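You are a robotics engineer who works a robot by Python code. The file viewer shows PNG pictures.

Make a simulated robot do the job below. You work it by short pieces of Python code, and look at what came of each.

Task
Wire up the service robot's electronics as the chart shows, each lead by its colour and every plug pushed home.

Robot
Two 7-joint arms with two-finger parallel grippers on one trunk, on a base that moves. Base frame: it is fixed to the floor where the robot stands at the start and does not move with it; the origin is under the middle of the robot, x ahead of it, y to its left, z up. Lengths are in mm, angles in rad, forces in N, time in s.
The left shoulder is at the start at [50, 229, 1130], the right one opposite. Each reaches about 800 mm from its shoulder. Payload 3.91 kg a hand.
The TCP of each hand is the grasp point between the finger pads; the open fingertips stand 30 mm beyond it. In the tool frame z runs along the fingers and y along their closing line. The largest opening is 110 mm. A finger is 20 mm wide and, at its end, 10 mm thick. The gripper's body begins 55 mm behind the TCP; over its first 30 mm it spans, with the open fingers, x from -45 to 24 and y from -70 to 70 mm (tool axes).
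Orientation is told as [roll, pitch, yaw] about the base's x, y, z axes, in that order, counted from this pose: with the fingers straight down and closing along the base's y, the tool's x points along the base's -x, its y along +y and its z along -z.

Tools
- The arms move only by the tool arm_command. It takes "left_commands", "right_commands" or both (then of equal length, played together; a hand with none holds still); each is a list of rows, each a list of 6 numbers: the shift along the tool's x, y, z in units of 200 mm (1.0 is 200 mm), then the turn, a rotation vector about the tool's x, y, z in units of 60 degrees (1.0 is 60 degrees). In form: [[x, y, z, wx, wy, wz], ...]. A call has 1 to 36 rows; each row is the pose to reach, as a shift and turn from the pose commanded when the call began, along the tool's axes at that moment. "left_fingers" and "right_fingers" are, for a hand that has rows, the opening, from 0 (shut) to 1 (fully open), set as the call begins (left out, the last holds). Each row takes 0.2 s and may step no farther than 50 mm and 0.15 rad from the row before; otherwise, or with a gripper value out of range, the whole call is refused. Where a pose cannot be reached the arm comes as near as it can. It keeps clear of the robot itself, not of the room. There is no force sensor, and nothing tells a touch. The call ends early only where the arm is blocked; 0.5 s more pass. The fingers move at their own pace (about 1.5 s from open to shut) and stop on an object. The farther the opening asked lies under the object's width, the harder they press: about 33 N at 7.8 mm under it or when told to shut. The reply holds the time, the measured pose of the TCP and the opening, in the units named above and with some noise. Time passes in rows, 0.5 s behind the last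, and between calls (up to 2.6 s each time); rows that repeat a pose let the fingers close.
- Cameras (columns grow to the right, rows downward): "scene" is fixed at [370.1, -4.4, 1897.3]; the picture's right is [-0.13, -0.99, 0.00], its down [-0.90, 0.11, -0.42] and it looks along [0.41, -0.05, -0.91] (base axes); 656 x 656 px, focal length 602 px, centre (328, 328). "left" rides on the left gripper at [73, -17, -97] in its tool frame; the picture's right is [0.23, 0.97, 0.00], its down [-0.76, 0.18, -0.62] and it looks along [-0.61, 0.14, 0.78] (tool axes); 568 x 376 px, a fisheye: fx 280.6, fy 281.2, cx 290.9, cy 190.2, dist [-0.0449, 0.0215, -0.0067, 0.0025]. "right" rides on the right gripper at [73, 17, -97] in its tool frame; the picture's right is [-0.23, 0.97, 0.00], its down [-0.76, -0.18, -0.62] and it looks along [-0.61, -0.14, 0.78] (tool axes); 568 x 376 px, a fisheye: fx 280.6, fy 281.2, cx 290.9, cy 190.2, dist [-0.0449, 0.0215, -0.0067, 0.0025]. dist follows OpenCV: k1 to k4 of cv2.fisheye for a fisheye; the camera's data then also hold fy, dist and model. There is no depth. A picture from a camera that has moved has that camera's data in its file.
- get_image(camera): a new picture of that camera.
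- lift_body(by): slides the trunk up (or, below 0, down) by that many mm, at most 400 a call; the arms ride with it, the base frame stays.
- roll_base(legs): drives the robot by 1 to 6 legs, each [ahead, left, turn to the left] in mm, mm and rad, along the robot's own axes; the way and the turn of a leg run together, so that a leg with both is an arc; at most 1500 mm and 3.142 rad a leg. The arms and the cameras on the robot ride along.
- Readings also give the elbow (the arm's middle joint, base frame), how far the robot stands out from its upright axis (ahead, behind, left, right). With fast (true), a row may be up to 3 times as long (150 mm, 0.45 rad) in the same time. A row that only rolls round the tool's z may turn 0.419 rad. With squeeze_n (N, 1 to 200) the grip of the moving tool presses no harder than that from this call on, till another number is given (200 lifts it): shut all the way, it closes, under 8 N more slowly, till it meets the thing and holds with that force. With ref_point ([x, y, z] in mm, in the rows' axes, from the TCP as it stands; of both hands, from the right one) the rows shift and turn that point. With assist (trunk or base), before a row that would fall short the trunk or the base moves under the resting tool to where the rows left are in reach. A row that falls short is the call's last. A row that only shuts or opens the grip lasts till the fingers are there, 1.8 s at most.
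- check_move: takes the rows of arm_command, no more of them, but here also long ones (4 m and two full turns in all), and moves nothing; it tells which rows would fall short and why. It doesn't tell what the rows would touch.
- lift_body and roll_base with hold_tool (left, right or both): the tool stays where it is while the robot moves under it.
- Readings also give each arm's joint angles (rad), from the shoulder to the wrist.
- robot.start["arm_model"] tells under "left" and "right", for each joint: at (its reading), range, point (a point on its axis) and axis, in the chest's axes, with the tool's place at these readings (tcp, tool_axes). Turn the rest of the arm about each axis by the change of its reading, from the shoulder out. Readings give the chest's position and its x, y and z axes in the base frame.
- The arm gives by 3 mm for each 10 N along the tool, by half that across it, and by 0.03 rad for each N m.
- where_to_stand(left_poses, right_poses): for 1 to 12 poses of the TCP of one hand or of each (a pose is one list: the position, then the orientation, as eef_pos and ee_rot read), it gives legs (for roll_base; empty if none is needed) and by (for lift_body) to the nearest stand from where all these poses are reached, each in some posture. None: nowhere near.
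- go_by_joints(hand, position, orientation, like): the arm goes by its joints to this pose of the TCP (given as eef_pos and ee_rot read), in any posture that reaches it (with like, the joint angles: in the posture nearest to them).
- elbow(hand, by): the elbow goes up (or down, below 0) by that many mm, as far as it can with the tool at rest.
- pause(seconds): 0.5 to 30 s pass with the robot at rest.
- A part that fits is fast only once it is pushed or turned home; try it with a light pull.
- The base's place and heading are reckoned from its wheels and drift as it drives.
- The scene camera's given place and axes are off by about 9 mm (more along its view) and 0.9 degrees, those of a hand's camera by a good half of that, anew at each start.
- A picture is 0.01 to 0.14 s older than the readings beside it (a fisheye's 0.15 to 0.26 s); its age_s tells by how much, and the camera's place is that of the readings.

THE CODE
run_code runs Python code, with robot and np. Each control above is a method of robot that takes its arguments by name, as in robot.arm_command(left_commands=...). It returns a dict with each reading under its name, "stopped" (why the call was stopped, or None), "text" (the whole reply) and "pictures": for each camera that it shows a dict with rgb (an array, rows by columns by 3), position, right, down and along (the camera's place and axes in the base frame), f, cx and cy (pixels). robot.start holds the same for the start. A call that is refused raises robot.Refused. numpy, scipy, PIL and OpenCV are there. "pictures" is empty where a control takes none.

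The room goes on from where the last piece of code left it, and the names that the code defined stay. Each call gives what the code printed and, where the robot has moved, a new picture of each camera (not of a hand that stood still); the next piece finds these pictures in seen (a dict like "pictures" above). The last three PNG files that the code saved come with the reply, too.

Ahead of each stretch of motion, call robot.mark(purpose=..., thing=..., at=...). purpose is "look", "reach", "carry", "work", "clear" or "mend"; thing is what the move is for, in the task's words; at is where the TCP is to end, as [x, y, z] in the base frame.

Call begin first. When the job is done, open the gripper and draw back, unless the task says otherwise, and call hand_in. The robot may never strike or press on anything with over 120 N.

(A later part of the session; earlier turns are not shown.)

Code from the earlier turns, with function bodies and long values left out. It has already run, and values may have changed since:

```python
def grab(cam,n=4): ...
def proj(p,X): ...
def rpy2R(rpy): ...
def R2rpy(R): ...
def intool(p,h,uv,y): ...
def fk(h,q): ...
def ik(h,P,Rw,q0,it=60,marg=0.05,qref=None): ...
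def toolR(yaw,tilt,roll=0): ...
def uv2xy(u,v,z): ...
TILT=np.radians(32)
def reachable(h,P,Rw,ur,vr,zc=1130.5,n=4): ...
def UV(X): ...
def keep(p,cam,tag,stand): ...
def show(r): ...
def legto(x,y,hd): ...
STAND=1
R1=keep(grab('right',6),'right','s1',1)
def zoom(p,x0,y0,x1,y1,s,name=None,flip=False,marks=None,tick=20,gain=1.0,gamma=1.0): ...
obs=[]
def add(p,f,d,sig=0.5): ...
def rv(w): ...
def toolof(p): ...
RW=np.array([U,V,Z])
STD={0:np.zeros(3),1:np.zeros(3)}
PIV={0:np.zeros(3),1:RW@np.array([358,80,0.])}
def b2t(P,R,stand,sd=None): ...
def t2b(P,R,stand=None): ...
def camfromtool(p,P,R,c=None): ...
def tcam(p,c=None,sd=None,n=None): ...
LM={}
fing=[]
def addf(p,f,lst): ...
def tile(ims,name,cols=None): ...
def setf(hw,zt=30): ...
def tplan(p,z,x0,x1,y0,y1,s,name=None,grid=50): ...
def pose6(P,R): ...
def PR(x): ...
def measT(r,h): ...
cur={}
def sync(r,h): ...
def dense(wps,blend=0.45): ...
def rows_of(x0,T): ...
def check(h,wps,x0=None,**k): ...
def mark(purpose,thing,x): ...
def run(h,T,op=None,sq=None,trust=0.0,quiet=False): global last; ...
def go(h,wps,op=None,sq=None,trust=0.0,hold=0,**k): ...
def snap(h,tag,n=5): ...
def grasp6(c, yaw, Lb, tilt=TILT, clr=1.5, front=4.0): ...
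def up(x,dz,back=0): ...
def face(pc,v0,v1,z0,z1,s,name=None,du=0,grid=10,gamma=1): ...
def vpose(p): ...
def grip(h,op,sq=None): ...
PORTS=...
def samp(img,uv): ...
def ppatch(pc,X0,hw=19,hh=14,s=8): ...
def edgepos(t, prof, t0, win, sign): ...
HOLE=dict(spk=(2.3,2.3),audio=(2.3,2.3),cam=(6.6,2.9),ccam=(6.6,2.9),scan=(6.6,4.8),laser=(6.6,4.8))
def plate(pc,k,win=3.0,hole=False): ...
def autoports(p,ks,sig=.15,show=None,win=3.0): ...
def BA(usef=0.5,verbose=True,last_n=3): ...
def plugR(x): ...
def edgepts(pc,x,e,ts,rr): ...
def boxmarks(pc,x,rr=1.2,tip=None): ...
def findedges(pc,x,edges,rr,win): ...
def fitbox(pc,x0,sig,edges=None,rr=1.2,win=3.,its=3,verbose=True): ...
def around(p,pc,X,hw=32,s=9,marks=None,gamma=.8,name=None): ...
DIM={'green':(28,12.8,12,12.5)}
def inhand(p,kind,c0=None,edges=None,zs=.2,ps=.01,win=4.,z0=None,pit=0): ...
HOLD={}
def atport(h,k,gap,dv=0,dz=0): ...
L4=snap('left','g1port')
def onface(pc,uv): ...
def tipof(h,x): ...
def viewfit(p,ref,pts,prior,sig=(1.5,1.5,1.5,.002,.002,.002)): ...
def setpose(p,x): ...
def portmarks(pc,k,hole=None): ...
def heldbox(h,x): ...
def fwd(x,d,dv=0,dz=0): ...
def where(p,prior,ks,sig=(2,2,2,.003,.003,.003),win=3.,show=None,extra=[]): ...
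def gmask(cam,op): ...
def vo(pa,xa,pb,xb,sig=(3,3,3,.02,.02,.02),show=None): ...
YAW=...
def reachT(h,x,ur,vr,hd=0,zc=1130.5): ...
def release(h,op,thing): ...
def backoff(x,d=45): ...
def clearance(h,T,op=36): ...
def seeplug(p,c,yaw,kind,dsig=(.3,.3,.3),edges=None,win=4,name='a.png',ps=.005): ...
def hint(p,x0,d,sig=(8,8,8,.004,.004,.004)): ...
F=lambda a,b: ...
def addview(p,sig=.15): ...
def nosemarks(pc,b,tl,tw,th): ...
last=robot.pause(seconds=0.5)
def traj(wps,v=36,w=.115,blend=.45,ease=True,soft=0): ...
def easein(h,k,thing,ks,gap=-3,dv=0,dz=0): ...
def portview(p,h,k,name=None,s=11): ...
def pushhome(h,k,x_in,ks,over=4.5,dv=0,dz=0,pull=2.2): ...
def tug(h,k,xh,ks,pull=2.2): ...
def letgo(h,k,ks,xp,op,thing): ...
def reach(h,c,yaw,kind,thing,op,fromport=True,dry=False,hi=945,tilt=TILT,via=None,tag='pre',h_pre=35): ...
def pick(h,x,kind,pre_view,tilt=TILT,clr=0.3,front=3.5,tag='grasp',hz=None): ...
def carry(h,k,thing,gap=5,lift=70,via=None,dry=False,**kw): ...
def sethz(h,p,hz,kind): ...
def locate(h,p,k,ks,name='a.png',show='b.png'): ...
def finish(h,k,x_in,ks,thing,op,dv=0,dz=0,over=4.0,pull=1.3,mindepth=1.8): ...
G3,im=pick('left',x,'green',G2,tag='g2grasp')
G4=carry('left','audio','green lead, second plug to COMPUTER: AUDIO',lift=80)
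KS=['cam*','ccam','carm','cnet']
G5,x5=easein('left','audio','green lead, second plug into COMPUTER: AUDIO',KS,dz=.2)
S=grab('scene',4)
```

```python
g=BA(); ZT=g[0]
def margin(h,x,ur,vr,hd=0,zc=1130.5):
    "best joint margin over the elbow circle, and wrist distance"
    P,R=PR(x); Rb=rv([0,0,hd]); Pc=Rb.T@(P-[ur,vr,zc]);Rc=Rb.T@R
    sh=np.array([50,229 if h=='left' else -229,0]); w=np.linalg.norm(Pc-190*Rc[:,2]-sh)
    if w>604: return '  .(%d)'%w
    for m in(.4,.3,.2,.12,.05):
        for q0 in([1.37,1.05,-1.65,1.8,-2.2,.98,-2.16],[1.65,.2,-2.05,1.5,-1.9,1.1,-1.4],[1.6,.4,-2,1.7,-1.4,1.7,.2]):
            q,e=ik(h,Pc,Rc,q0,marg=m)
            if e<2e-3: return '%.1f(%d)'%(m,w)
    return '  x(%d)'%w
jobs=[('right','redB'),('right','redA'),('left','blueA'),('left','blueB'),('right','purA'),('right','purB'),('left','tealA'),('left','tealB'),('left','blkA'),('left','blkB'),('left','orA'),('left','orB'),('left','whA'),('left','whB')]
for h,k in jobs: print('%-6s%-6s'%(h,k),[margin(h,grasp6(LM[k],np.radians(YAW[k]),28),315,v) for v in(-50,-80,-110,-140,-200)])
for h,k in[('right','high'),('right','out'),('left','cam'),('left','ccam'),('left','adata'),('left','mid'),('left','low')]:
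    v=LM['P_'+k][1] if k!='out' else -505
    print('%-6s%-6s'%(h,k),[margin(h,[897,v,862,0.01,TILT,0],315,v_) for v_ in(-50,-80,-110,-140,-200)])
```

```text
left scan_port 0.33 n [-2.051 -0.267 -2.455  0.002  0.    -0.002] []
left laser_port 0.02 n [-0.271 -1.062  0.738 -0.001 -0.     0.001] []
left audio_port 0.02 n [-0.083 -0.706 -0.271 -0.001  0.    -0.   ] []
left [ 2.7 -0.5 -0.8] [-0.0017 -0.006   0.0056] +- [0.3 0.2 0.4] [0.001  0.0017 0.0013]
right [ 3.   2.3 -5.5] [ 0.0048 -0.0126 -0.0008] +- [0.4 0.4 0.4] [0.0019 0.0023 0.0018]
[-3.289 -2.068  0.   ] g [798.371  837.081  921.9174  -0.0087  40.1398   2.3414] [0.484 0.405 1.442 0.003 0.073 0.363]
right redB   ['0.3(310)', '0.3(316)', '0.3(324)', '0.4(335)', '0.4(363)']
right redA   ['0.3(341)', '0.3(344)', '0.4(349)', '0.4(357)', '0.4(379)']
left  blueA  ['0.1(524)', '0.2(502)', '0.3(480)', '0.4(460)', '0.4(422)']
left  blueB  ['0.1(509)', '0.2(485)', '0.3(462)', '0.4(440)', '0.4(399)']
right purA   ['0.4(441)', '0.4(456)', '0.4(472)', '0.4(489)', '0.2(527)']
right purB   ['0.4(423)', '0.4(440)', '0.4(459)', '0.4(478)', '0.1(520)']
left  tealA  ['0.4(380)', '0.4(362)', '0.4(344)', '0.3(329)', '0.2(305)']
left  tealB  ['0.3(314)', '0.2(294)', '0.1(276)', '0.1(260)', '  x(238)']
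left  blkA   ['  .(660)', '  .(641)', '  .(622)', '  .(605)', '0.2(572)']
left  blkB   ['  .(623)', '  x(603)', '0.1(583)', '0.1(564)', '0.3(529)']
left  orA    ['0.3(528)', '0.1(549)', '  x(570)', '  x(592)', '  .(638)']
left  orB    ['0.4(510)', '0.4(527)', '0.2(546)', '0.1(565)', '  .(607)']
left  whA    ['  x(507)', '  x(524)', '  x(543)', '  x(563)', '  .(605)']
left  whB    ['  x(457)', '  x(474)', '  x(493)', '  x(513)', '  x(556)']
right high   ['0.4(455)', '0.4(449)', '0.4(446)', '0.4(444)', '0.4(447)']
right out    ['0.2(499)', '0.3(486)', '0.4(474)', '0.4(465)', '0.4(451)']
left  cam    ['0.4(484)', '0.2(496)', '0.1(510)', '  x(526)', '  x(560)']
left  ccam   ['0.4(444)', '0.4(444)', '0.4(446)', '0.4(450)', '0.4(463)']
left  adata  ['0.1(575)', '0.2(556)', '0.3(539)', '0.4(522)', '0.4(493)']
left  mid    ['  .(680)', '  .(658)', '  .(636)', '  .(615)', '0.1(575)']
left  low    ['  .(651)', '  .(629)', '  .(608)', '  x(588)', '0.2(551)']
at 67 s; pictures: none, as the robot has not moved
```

```python
x0=cur['left'].copy(); park=up(x0,125,95); park[1]+=25
mark('clear','green lead, second plug',park)
go('left',[backoff(x0,70),park],op=32)
def robotT():
    x,y,hd=last['robot x, y, heading']; c=np.array(last['chest position']); P,R=b2t(np.array([c[0],c[1],0]),rv([0,0,hd]),STAND); return P[0],P[1],np.arctan2(R[1,0],R[0,0])
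def roll(vr,ur=316,hd=0.008,purpose='reach',thing='',hand='left'):
    global last,STAND
    u0,v0,h0=robotT(); d=rv([0,0,-h0])@np.array([ur-u0,vr-v0,0]); th=hd-h0
    if abs(th)<.02: th=0.
    if abs(d[0])<6 and th==0: d[0]=0
    leg=d[:2]
    if th: leg=np.linalg.solve(np.array([[np.sin(th),-(1-np.cos(th))],[1-np.cos(th),np.sin(th)]])/th,leg)
    mark(purpose,thing,cur[hand][:3]+np.array([ur-u0,vr-v0,0]))
    old=STAND; r=robot.roll_base(legs=[[float(leg[0]),float(leg[1]),float(th)]]); last=r
    STAND=max(STD)+1; c=r['chest position']; PIV[STAND]=RW@np.array([c[0],c[1],0.])
    P,_=b2t(np.array([c[0],c[1],0.]),np.eye(3),old); STD[STAND]=np.r_[(P-PIV[STAND])[:2],STD[old][2]]
    for h in('left','right'): cur[h]=sync(r,h)
    print('stopped',r['stopped'],'robot',np.round(robotT(),3),'t',r['time_s'],cur)
    return r
print(robotT())
r=roll(-85,thing='red lead',hand='right')
S2=keep(grab('scene',6),'scene','s2',STAND);Lq=snap('left','s2');Rq=snap('right','s2')
zoom(Lq,0,0,568,290,2.7,'a.png',True);zoom(Rq,0,0,568,290,2.7,'b.png',True)
```

```text
left 7 rows; stopped None | at [796.3 227.5 991.4] [0.005 0.561 0.002] | err [-0.5  1.   2.6] [0.002 0.005 0.008] | w 31.7 | q [1.864, 0.48, -1.812, 1.998, -1.948, 1.354, -1.545] t 69.4
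(np.float64(322.29683181281985), np.float64(165.72655279945468), np.float64(-0.004730646934209071))
stopped None robot [321.015 -93.331  -0.005] t 72.3 {'left': array([795.59544332, -29.55894165, 991.3       ,   0.00733342,   0.5610009 ,   0.00169345]), 'right': array([ 669.20463112, -322.91097009, 1104.7       ,   -0.00273065,   -0.        ,   -0.001     ])}
at 72 s; pictures: scene, right, left, a.png, b.png
```

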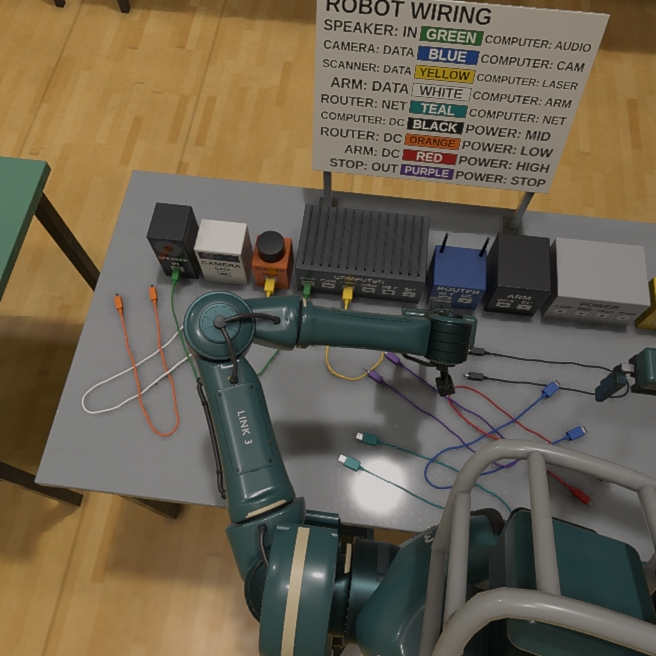

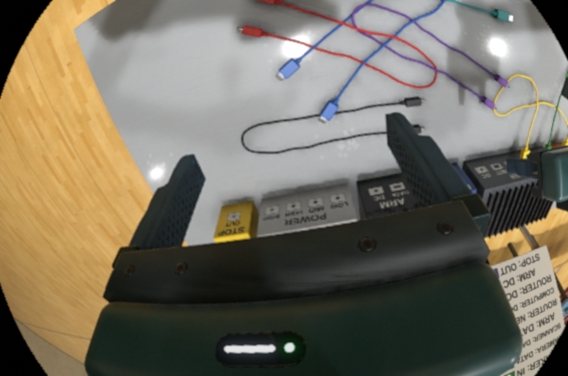

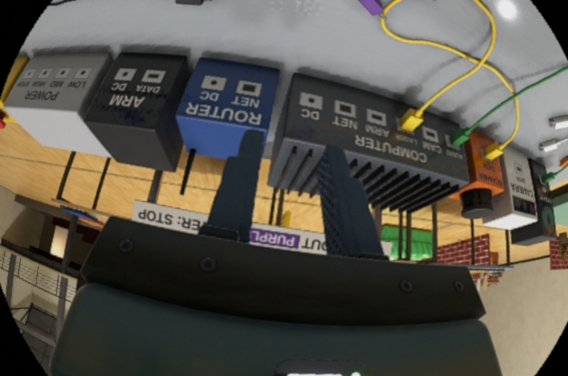

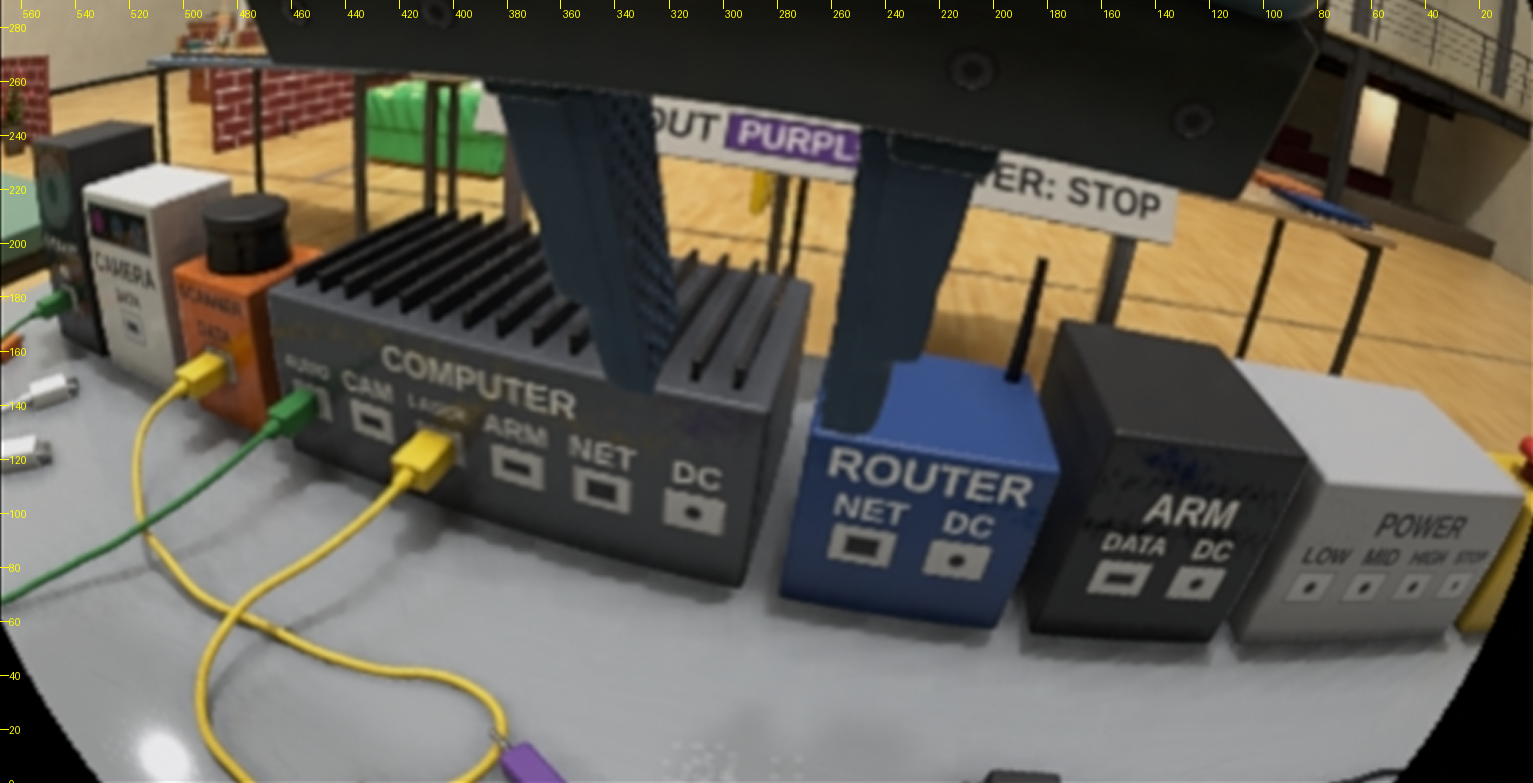

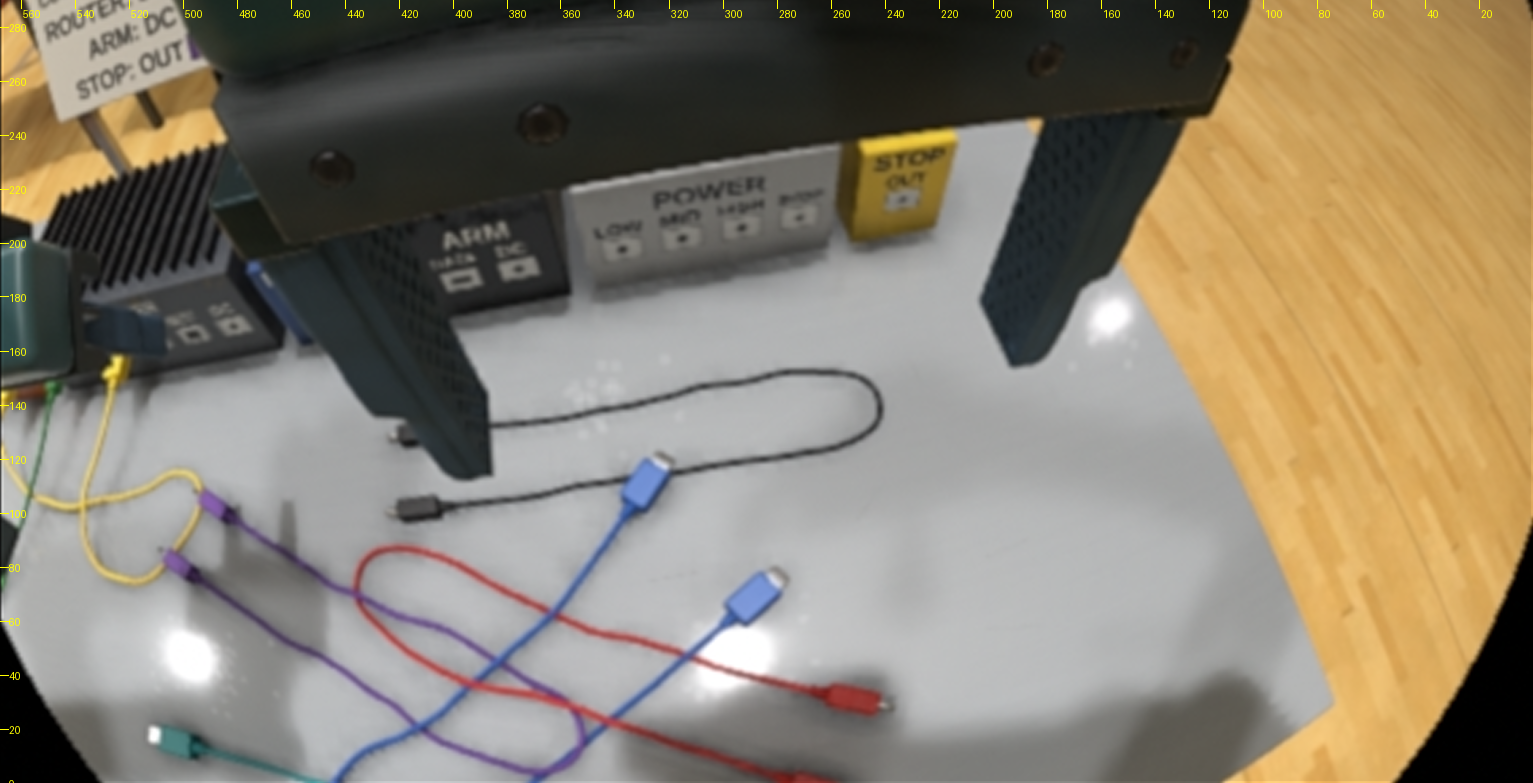

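```python
for k in('cdc','rdc','adc','low','mid','high'): HOLE[k]=(3.2,3.2)
HOLE['stop']=HOLE['out']=(2.2,2.2)
add(Lq,F,dict(P_cam=(133,327),P_ccam=(372,421),P_carm=(517,468),P_cnet=(601,492),P_cdc=(694,513),P_rnet=(861,547),P_rdc=(957,560),P_adata=(1120,579),P_adc=(1197,583),P_low=(1310,587),P_mid=(1364,587),P_high=(1413,587),P_stop=(1455,585),
  C_compR=(742,588),C_routL=(780,596),C_routR=(997,630),C_armL=(1029,635),C_armR=(1208,643)),.5)
LM['P_out']=np.array([926.,-488,837]); 
add(Rq,F,dict(P_cnet=(191,333),P_cdc=(233,325),P_adata=(460,280),P_adc=(519,269),P_low=(622,249),P_mid=(682,238),P_high=(741,228),P_stop=(799,217),P_out=(902,199),C_compR=(282,347),C_armR=(570,294),
  blkB=(419,508),blueA=(646,485),blueB=(753,597),redA=(853,699),purA=(215,505),purB=(179,565),tealA=(177,742),x3=(556,612),x4=(418,727)),.5)
PORTS.append('out')
g=BA()
autoports(Lq,['ccam','carm','cnet','cdc','rnet','rdc','adata','adc','low*','mid*','high*'],show='a.png')
autoports(Rq,['adata','adc','low*','mid*','high*','stop*','out*'],.25,show='b.png',win=2)
g=BA(); ZT=g[0]
for k in PORTS[8:]+['redA','redB','blueA','blueB']: print(k,LM[k if k in LM else 'P_'+k].round(1))
```

```text
left audio_port 0.02 n [-0.188 -0.687 -0.391 -0.001  0.    -0.   ] []
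left s2 0.28 n [ 0.281 -0.245  0.438 -0.001 -0.001  0.   ] []
right s2 0.27 n [-0.293  0.244  0.581 -0.     0.001  0.001] []
left [ 2.7 -0.5 -0.8] [-0.0019 -0.0062  0.0058] +- [0.3 0.2 0.4] [0.001  0.0017 0.0013]
right [ 2.7  2.1 -5.8] [ 0.0039 -0.0106 -0.0013] +- [0.4 0.3 0.4] [0.0016 0.0021 0.0017]
[-4.888 -0.609  0.001] g [798.1509 836.9994 921.109   -0.0075  40.0999   2.2576] [0.475 0.398 1.38  0.003 0.07  0.351]
s2 ccam off [-0.39  0.44] size [25.26 18.43] str 16
s2 carm off [-0.3   0.42] size [25.24 18.44] str 19
s2 cnet off [0.04 0.38] size [24.94 18.5 ] str 20
s2 cdc off [-0.05  0.44] size [25.02 18.43] str 21
s2 rnet off [0.13 0.36] size [25.6  18.66] str 27
s2 rdc off [0.05 0.33] size [25.42 18.64] str 25
s2 adata off [0.52 0.21] size [25.9  18.47] str 25
s2 adc off [0.36 0.15] size [25.87 18.48] str 25
s2 low off [-0.24 -0.09] size [5.93 6.15] str 18
s2 mid off [-0.33 -0.22] size [6.09 6.08] str 16
s2 high off [-0.42 -0.19] size [6.27 6.31] str 14
s2 adata off [ 0.03 -0.83] size [25.94 19.11] str 14
s2 adc off [-0.17 -0.91] size [25.7  18.57] str 13
s2 low off [-0.3  -0.98] size [5.79 6.01] str 12
s2 mid off [-0.38 -0.89] size [5.6  6.12] str 12
s2 high off [-0.52 -0.82] size [5.45 6.1 ] str 11
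s2 stop off [-0.46 -1.08] size [5.58 5.4 ] str 9
s2 out off [-0.6  -0.38] size [5.56 6.52] str 7
left audio_port 0.02 n [-0.185 -0.701 -0.394 -0.001  0.    -0.   ] []
left s2 0.25 n [ 0.253 -0.391  0.41  -0.001 -0.001  0.001] []
right s2 0.27 n [-0.265  0.388  0.757 -0.     0.     0.   ] []
left [ 2.7 -0.5 -0.8] [-0.0019 -0.0062  0.0057] +- [0.3 0.2 0.4] [0.001  0.0017 0.0013]
right [ 2.8  2.1 -5.8] [ 0.004  -0.011  -0.0013] +- [0.4 0.3 0.4] [0.0016 0.0021 0.0017]
[-5.099 -1.149  0.002] g [798.1315 836.985  921.2045  -0.0075  40.1055   2.2374] [0.474 0.397 1.371 0.002 0.067 0.35 ]
cdc [921.2   1.3 837. ]
rnet [921.7 -68.8 837. ]
rdc [ 922. -109.  837.]
adata [ 922.6 -184.3  837. ]
adc [ 923.  -224.5  837. ]
low [ 923.4 -294.8  837. ]
mid [ 923.6 -334.9  837. ]
high [ 923.9 -375.   837. ]
stop [ 924.3 -415.1  837. ]
out [ 925.  -490.6  837. ]
redA [ 623.  -364.8  804. ]
redB [ 580.  -334.2  804.3]
blueA [ 771.2 -283.9  806.1]
blueB [ 692.5 -328.   804.4]
at 72 s; pictures: a.png, b.png
```

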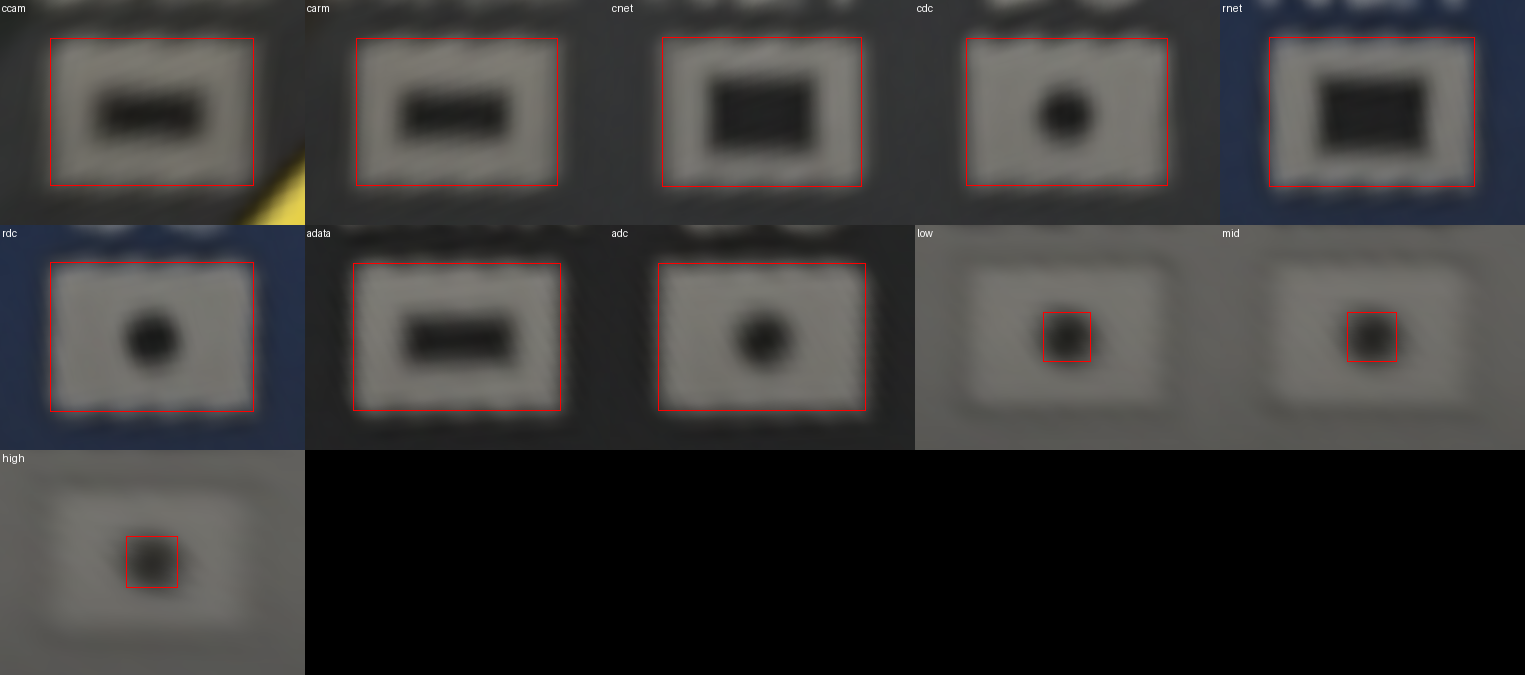

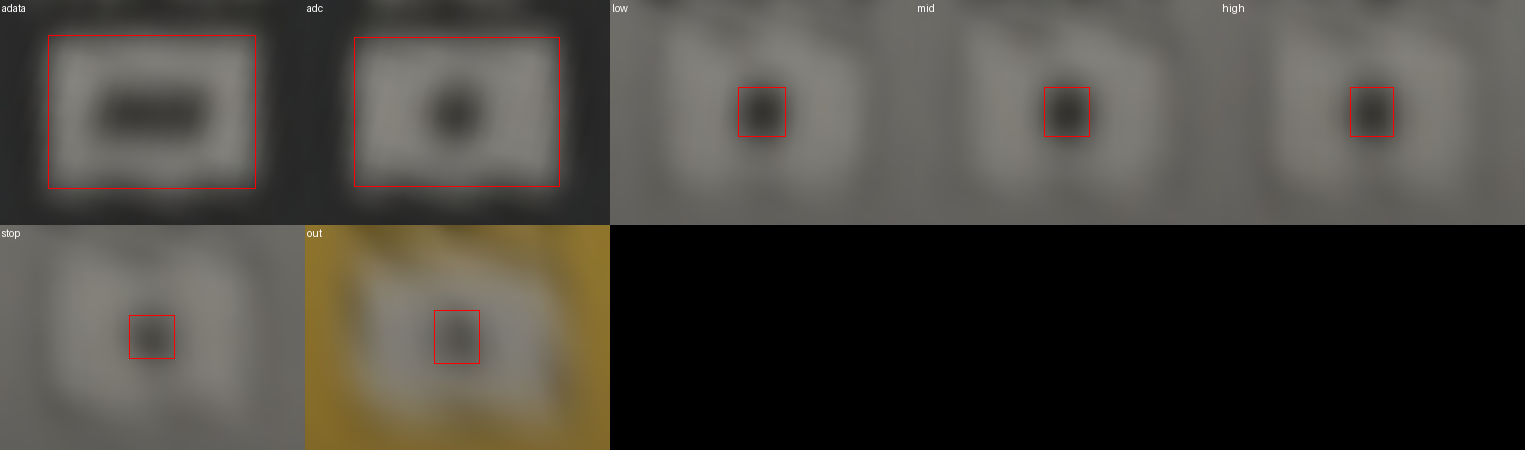

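```python
DIM['dc']=(28,12.8,12,10)
cur['right']=vpose(Rq); cur['left']=vpose(Lq)
Gc=grasp6(LM['redB'],np.radians(-121),28); via=[(cur['right']+up(Gc,100))/2]
reach('right',LM['redB'],np.radians(-121),'dc','',30,fromport=False,via=via,dry=True)
D1=reach('right',LM['redB'],np.radians(-121),'dc','red lead, first plug',30,fromport=False,via=via,tag='r1pre')
x,im=seeplug(D1,LM['redB'],np.radians(-121),'dc',(2,2,1));x2,im2=seeplug(D1,LM['redA'],np.radians(-118),'dc',(2,2,1)); tile([im,im2],'a.png')
tile([tplan(p,ZT+6,560,650,-400,-310,7,None,10) for p in(D1,Rq)],'b.png')
```

```text
25 rows: every row is in reach
to faces [999 999 999 999 999 999 999 999 999 999 999 999 279 280 285 289 293 298 239 232 230 223 223 223 223] | body over table 86 | tips [274 266 257 248 239 229 220 210 201 191 182 172 162 152 142 132 120 107  91  69  48  38  37  37  36]
right 25 rows; stopped None | at [ 591.1 -315.9  864.8] [-2.113  0.558  0.003] | err [-0.4 -0.9 -0.6] [-0.001 -0.001  0.003] | w 29.7 | q [1.66, 0.691, -2.056, 2.224, -1.515, 1.682, 0.489] t 77.6
box [ 576.54 -335.63  804.16] [-2.176 -0.    -0.001] [27.67 12.27 11.88] | res ft:0.2 ft:-0.2 rt:-0.3 rt:0.2 rb:-0.8 rb:0.7 lt:1.2 lt:1.0 Rt:-0.1 Rt:0.1 lb:-0.8 lb:-0.4 rl:0.2 rl:0.3 rR:0.1 rR:-0.0 fl:-0.1 fl:0.1
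box [ 619.2  -365.84  804.15] [-2.066 -0.     0.001] [28.03 12.3  11.2 ] | res ft:-0.2 ft:0.2 rt:-0.0 rt:0.0 rb:0.5 rb:-0.1 lt:0.1 lt:-0.2 Rt:-1.0 Rt:-1.4 Rb:0.9 Rb:0.3 rl:-0.0 rl:0.1 rR:-0.5 rR:-0.7 fR:0.0 fR:0.0
at 78 s; pictures: scene, right, a.png, b.png
```

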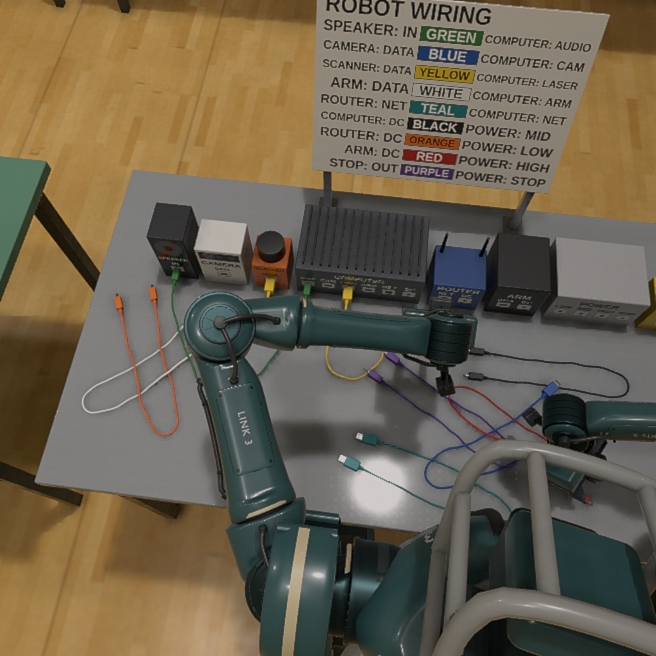

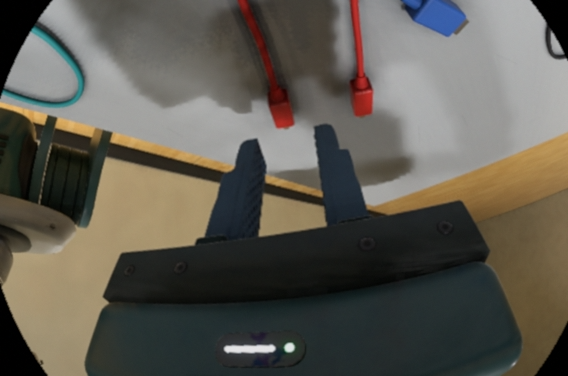

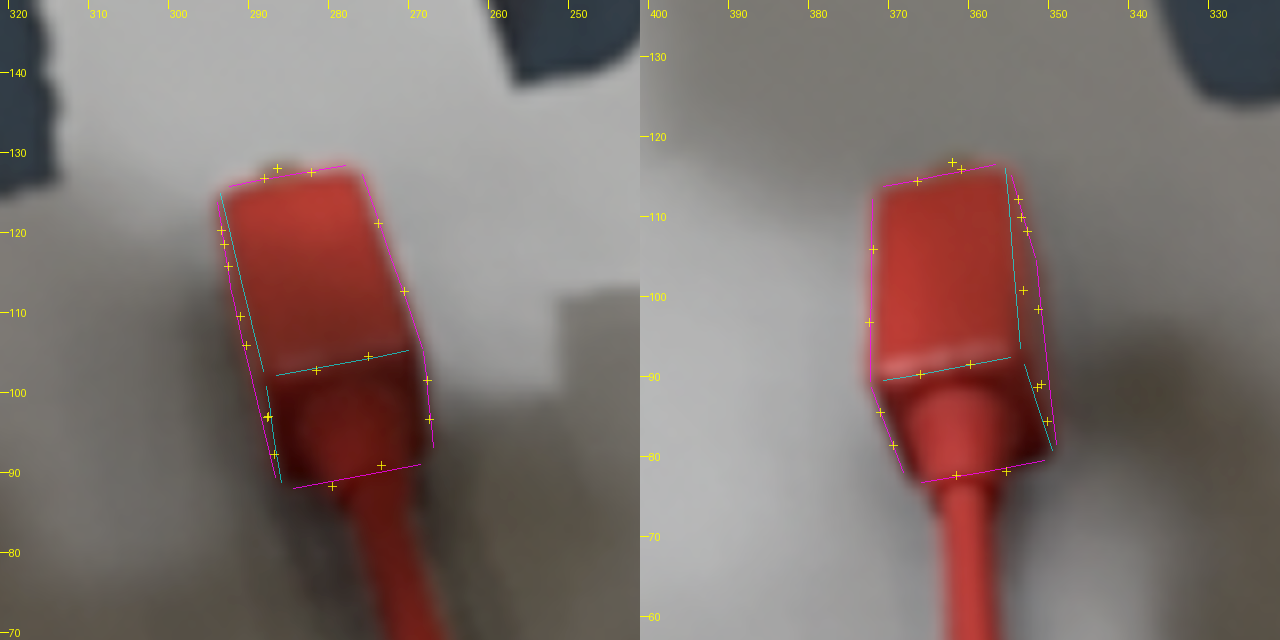

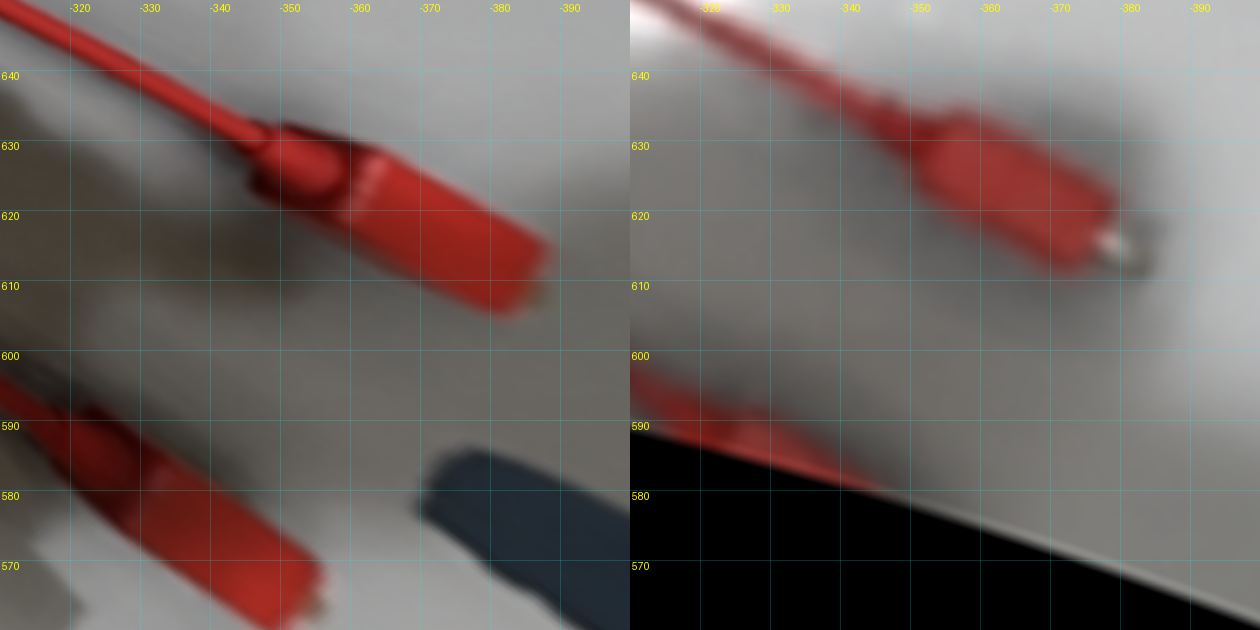

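```python
pc=tcam(D1)
DIM['blue']=(28,18,12,10)
x3,im3=seeplug(D1,(689,-329),np.radians(-62),'blue',(2,2,1),win=6); im3.save('a.png')
obs.append((D1,'redB',proj(pc,x[:3])[0],.3));obs.append((D1,'redA',proj(pc,x2[:3])[0],.3));obs.append((D1,'blueB',proj(pc,x3[:3])[0],.6))
addf(D1,lambda a,b:(a,b),[((9.2,-15,30),(256.6,138.1)),((9.2,15,30),(313.5,126.0))])
# better far observations of the same plugs
for p in(Rq,R1):
    for k,yaw,kind in(('redA',-2.066,'dc'),('redB',-2.176,'dc'),('blueB',x3[3],'blue')):
        if p is Rq and k=='redB': continue
        b,m=fitbox(tcam(p),np.r_[LM[k][:2],ZT+6,yaw,0,0,DIM[kind][:3]],[2,2,.1,.02,.003,.003,.3,.3,.1],win=1.5,verbose=False)
        print(p['tag'],k,b[:3].round(1))
g=BA(); ZT=g[0]
for p_,X,uv in fing[-2:]: print(X,(proj(camfromtool(p_,np.zeros(3),np.eye(3)),X)[0]-uv).round(1))
x,im=seeplug(D1,x,x[3],'dc',(.5,.5,.2),win=2.5); print(LM['redB'],vpose(D1).round(2))
```

```text
code21:90: RuntimeWarning: invalid value encountered in scalar divide
  w=gm[a:b+1]-.6*gm[i]; off=(s[a:b+1]*w).sum()/w.sum()
code21:101: RuntimeWarning: divide by zero encountered in scalar divide
  return np.r_[r/np.array([(.2+3/gm)*(1 if vis==1 else 2) for e,t,uv,n,gm,vis in E]),(x-x0)/sig]
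Traceback (most recent call last):
  File "code64", line 4, in <module>
    x3,im3=seeplug(D1,(689,-329),np.radians(-62),'blue',(2,2,1),win=6); im3.save('a.png')
           ~~~~~~~^^^^^^^^^^^^^^^^^^^^^^^^^^^^^^^^^^^^^^^^^^^^^^^^^^^^
  File "code36", line 18, in seeplug
    x,m=fitbox(pc,[c[0],c[1],ZT+H/2,yaw,0,0,L,W,H],[3,3,.3,.1,ps,ps,*dsig],edges,win=win)
        ~~~~~~^^^^^^^^^^^^^^^^^^^^^^^^^^^^^^^^^^^^^^^^^^^^^^^^^^^^^^^^^^^^^^^^^^^^^^^^^^^
  File "code21", line 102, in fitbox
    sol=least_squares(res,x,loss='soft_l1',x_scale=sig); x=sol.x
ValueError: Residuals are not finite in the initial point.
at 78 s; pictures: none, as the robot has not moved
```

```python
_fe=findedges
def findedges(pc,x,edges,rr,win):
    with np.errstate(all='ignore'): E=_fe(pc,x,edges,rr,win)
    return [e for e in E if np.isfinite(e[2]).all() and e[4]>1e-3 and 3<e[2][0]<564 and 3<e[2][1]<372]
pc=tcam(D1)
obs.append((D1,'redB',proj(pc,x[:3])[0],.3));obs.append((D1,'redA',proj(pc,x2[:3])[0],.3))
addf(D1,lambda a,b:(a,b),[((9.2,-15,30),(256.6,138.1)),((9.2,15,30),(313.5,126.0))])
for p in(Rq,R1):
    for k,yaw in(('redA',-2.066),('redB',-2.176)):
        if p is Rq and k=='redB': continue
        b,m=fitbox(tcam(p),np.r_[LM[k][:2],ZT+6,yaw,0,0,DIM['dc'][:3]],[2,2,.1,.02,.003,.003,.3,.3,.1],win=1.5,verbose=False)
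        print(p['tag'],k,b[:3].round(1))
g=BA(); ZT=g[0]
for p_,X,uv in fing[-2:]: print(X,(proj(camfromtool(p_,np.zeros(3),np.eye(3)),X)[0]-uv).round(1))
x,im=seeplug(D1,x,x[3],'dc',(.5,.5,.2),win=2.5); print(LM['redB'],LM['redA'],vpose(D1).round(2))
```

```text
s2 redA [ 622.8 -364.9  804.1]
s1 redA [ 622.2 -364.5  804.1]
s1 redB [ 578.9 -333.9  804.1]
left s2 0.25 n [-0.241 -0.566  0.428 -0.001 -0.001 -0.   ] []
right s2 0.28 n [-0.837  0.408  0.83  -0.     0.001  0.   ] []
right r1pre 0.08 n [ 1.281  0.131 -0.463  0.    -0.     0.   ] []
left [ 2.7 -0.4 -1. ] [-0.0015 -0.0058  0.0062] +- [0.3 0.2 0.4] [0.0009 0.0017 0.0013]
right [ 2.5  2.1 -6. ] [ 0.0035 -0.0094 -0.0008] +- [0.3 0.3 0.4] [0.0016 0.002  0.0016]
[-4.767 -1.525  0.003] g [798.3398 837.1183 920.4714  -0.0068  40.0817   2.1578] [0.459 0.388 1.356 0.002 0.066 0.348]
[  9.2 -15.   30. ] [1.1 0. ]
[ 9.2 15.  30. ] [-1.2  0.8]
box [ 578.92 -335.03  804.27] [-2.178 -0.001 -0.001] [27.71 12.26 11.96] | res ft:0.2 ft:-0.1 rt:-0.4 rt:0.1 rb:-1.1 rb:0.4 lt:1.1 lt:1.0 Rt:-0.1 Rt:0.1 lb:-0.9 lb:-0.4 rl:0.1 rl:0.2 rR:0.2 rR:-0.0 fl:-0.1 fl:0.1
[ 579.28986411 -334.53664901  804.74443554] [ 621.69972924 -364.39822746  804.86725537] [ 593.72 -315.55  862.51   -2.11    0.56    0.  ]
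at 78 s; pictures: none, as the robot has not moved
```

```python
DIM['dc']=(28,12.5,12,9.5)
D2,im=pick('right',x,'dc',D1,tag='r1grasp'); 
tile([im,zoom(D2,255,110,325,190,7.5,None,True,tick=10,gamma=.55)],'a.png')
```

```text
right 5 rows; stopped None | at [ 584.8 -324.6  829.4] [-2.179  0.564 -0.001] | err [-2.1 -0.9  0. ] [-0.001  0.005 -0.001] | w 29.7 | q [1.588, 0.705, -2.115, 2.185, -1.587, 1.616, 0.524] t 78.8
right 1 rows; stopped None | at [ 584.8 -324.8  829.5] [-2.181  0.557 -0.008] | err [-2.  -1.1  0.1] [-0.003 -0.001 -0.008] | w 11.8 | q [1.588, 0.712, -2.114, 2.187, -1.587, 1.611, 0.517] t 79.6
z readings over table [31.1 31.2 32.5] aim 31.0
box [ 579.62 -334.39  804.32] [-2.178 -0.008 -0.007] [27.92 12.84 12.  ] | res ft:0.2 ft:-0.0 rt:-2.4 rt:-2.0 Rt:0.1 Rt:-1.1 rl:0.3 rl:1.3 rR:0.2 rR:0.0
in tool [ 2.17  0.39 28.03] axis [-0.845 -0.     0.534] pitch to tool 32.28
height used 30.93
at 80 s; pictures: scene, right, a.png
```

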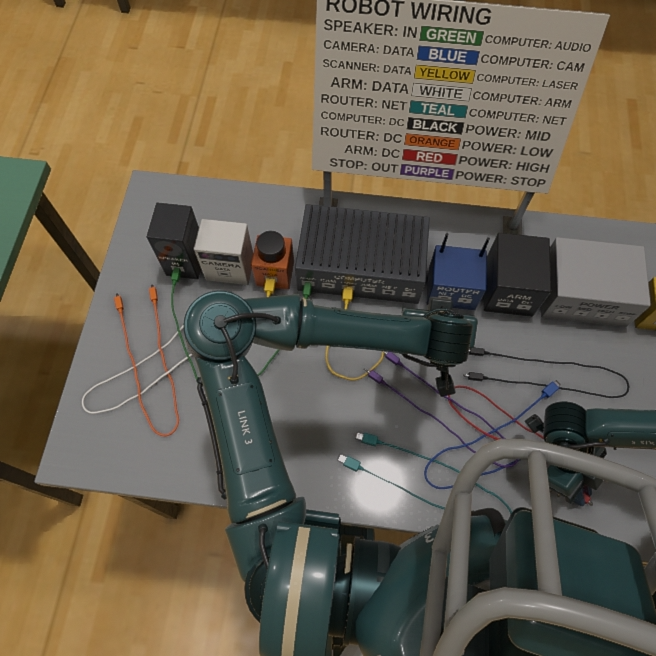

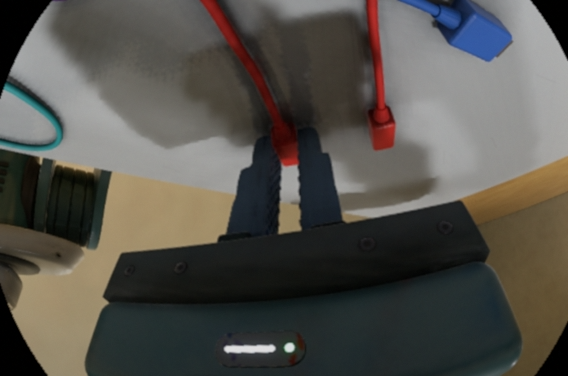

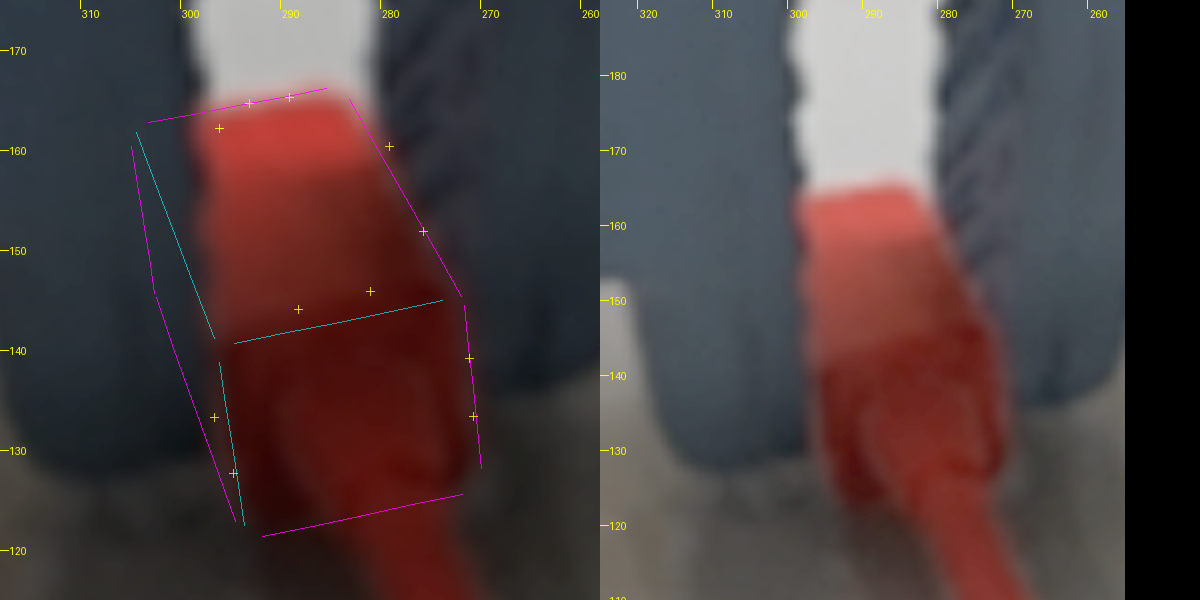

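```python
sethz('right',D2,31.4,'dc'); HOLD['right']['R']=rv([0,0,0])@(toolR(0,TILT).T)
def carry(h,k,thing,gap=5,lift=70,via=None,dry=False,endz=None,endback=70,**kw):
    T1=atport(h,k,gap); x0=cur[h]
    e=up(T1,(lift-32) if endz is None else endz,endback); e[3]=T1[3]+(x0[3]-T1[3])*.08
    s=up(x0,lift); s[3]=x0[3]+(T1[3]-x0[3])*.08
    wps=[s]+list(via or [])+[e,up(T1,0,25),T1]
    kw.setdefault('v',32);kw.setdefault('blend',.4);kw.setdefault('soft',4)
    if dry: check(h,wps,**kw); clearance(h,traj([x0]+wps,**kw),DIM[HOLD[h]['kind']][1]); return
    mark('carry',thing,atport(h,k,-DIM[HOLD[h]['kind']][3])); go(h,wps,**kw)
    return snap(h,k+'_port')
via=[[650,-312,ZT+30+145,np.radians(-85),TILT,0],[790,-312,ZT+30+165,np.radians(-35),TILT,0]]
carry('right','high','',dry=True,via=via,endz=45,endback=45,gap=6)
```

```text
box [ 578.95 -335.08  804.33] [-2.178 -0.007 -0.007] [27.93 12.91 12.  ] | res ft:0.2 ft:-0.0 rt:-2.3 rt:-1.9 Rt:0.1 Rt:-1.1 rl:0.4 rl:1.3 rR:0.2 rR:-0.0
in tool [ 1.6   0.23 28.92] axis [-0.846 -0.     0.534] pitch to tool 32.24
27 rows: every row is in reach
to faces [226 228 242 236 249 279 263 245 226 207 188 178 161 144 129 101  88  78  68  57  47  33  24  20  19  19  19] | body over table 62 | tips [ 13  37  66  87 103 119 131 139 146 150 153 155 157 158 155 148 134 113  91  67  43  33  33  33  33  33  33]
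at 80 s; pictures: scene
```

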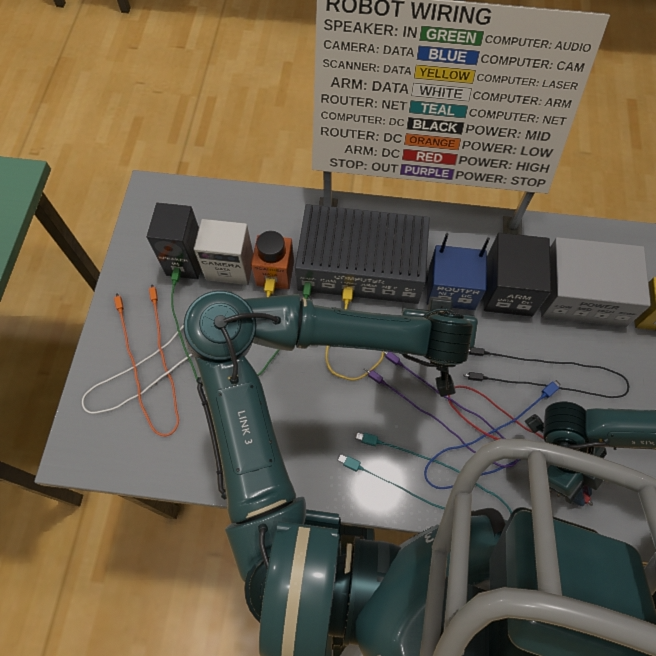

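```python
D3=carry('right','high','red lead, first plug to POWER: HIGH',via=via,endz=45,endback=45,gap=6)
zoom(D3,0,0,568,290,2.7,'c.png',True)
S=grab('scene',4); zoom(S,330,290,656,540,4,'b.png')
```

```text
right 27 rows; stopped None | at [ 876.9 -374.5  863.4] [0.003 0.553 0.003] | err [-2.6  1.   0.9] [-0.004 -0.006  0.003] | w 11.9 | q [1.721, 0.906, -2.122, 1.737, -2.094, 0.798, -2.023] t 85.1
at 85 s; pictures: scene, right, c.png, b.png
```

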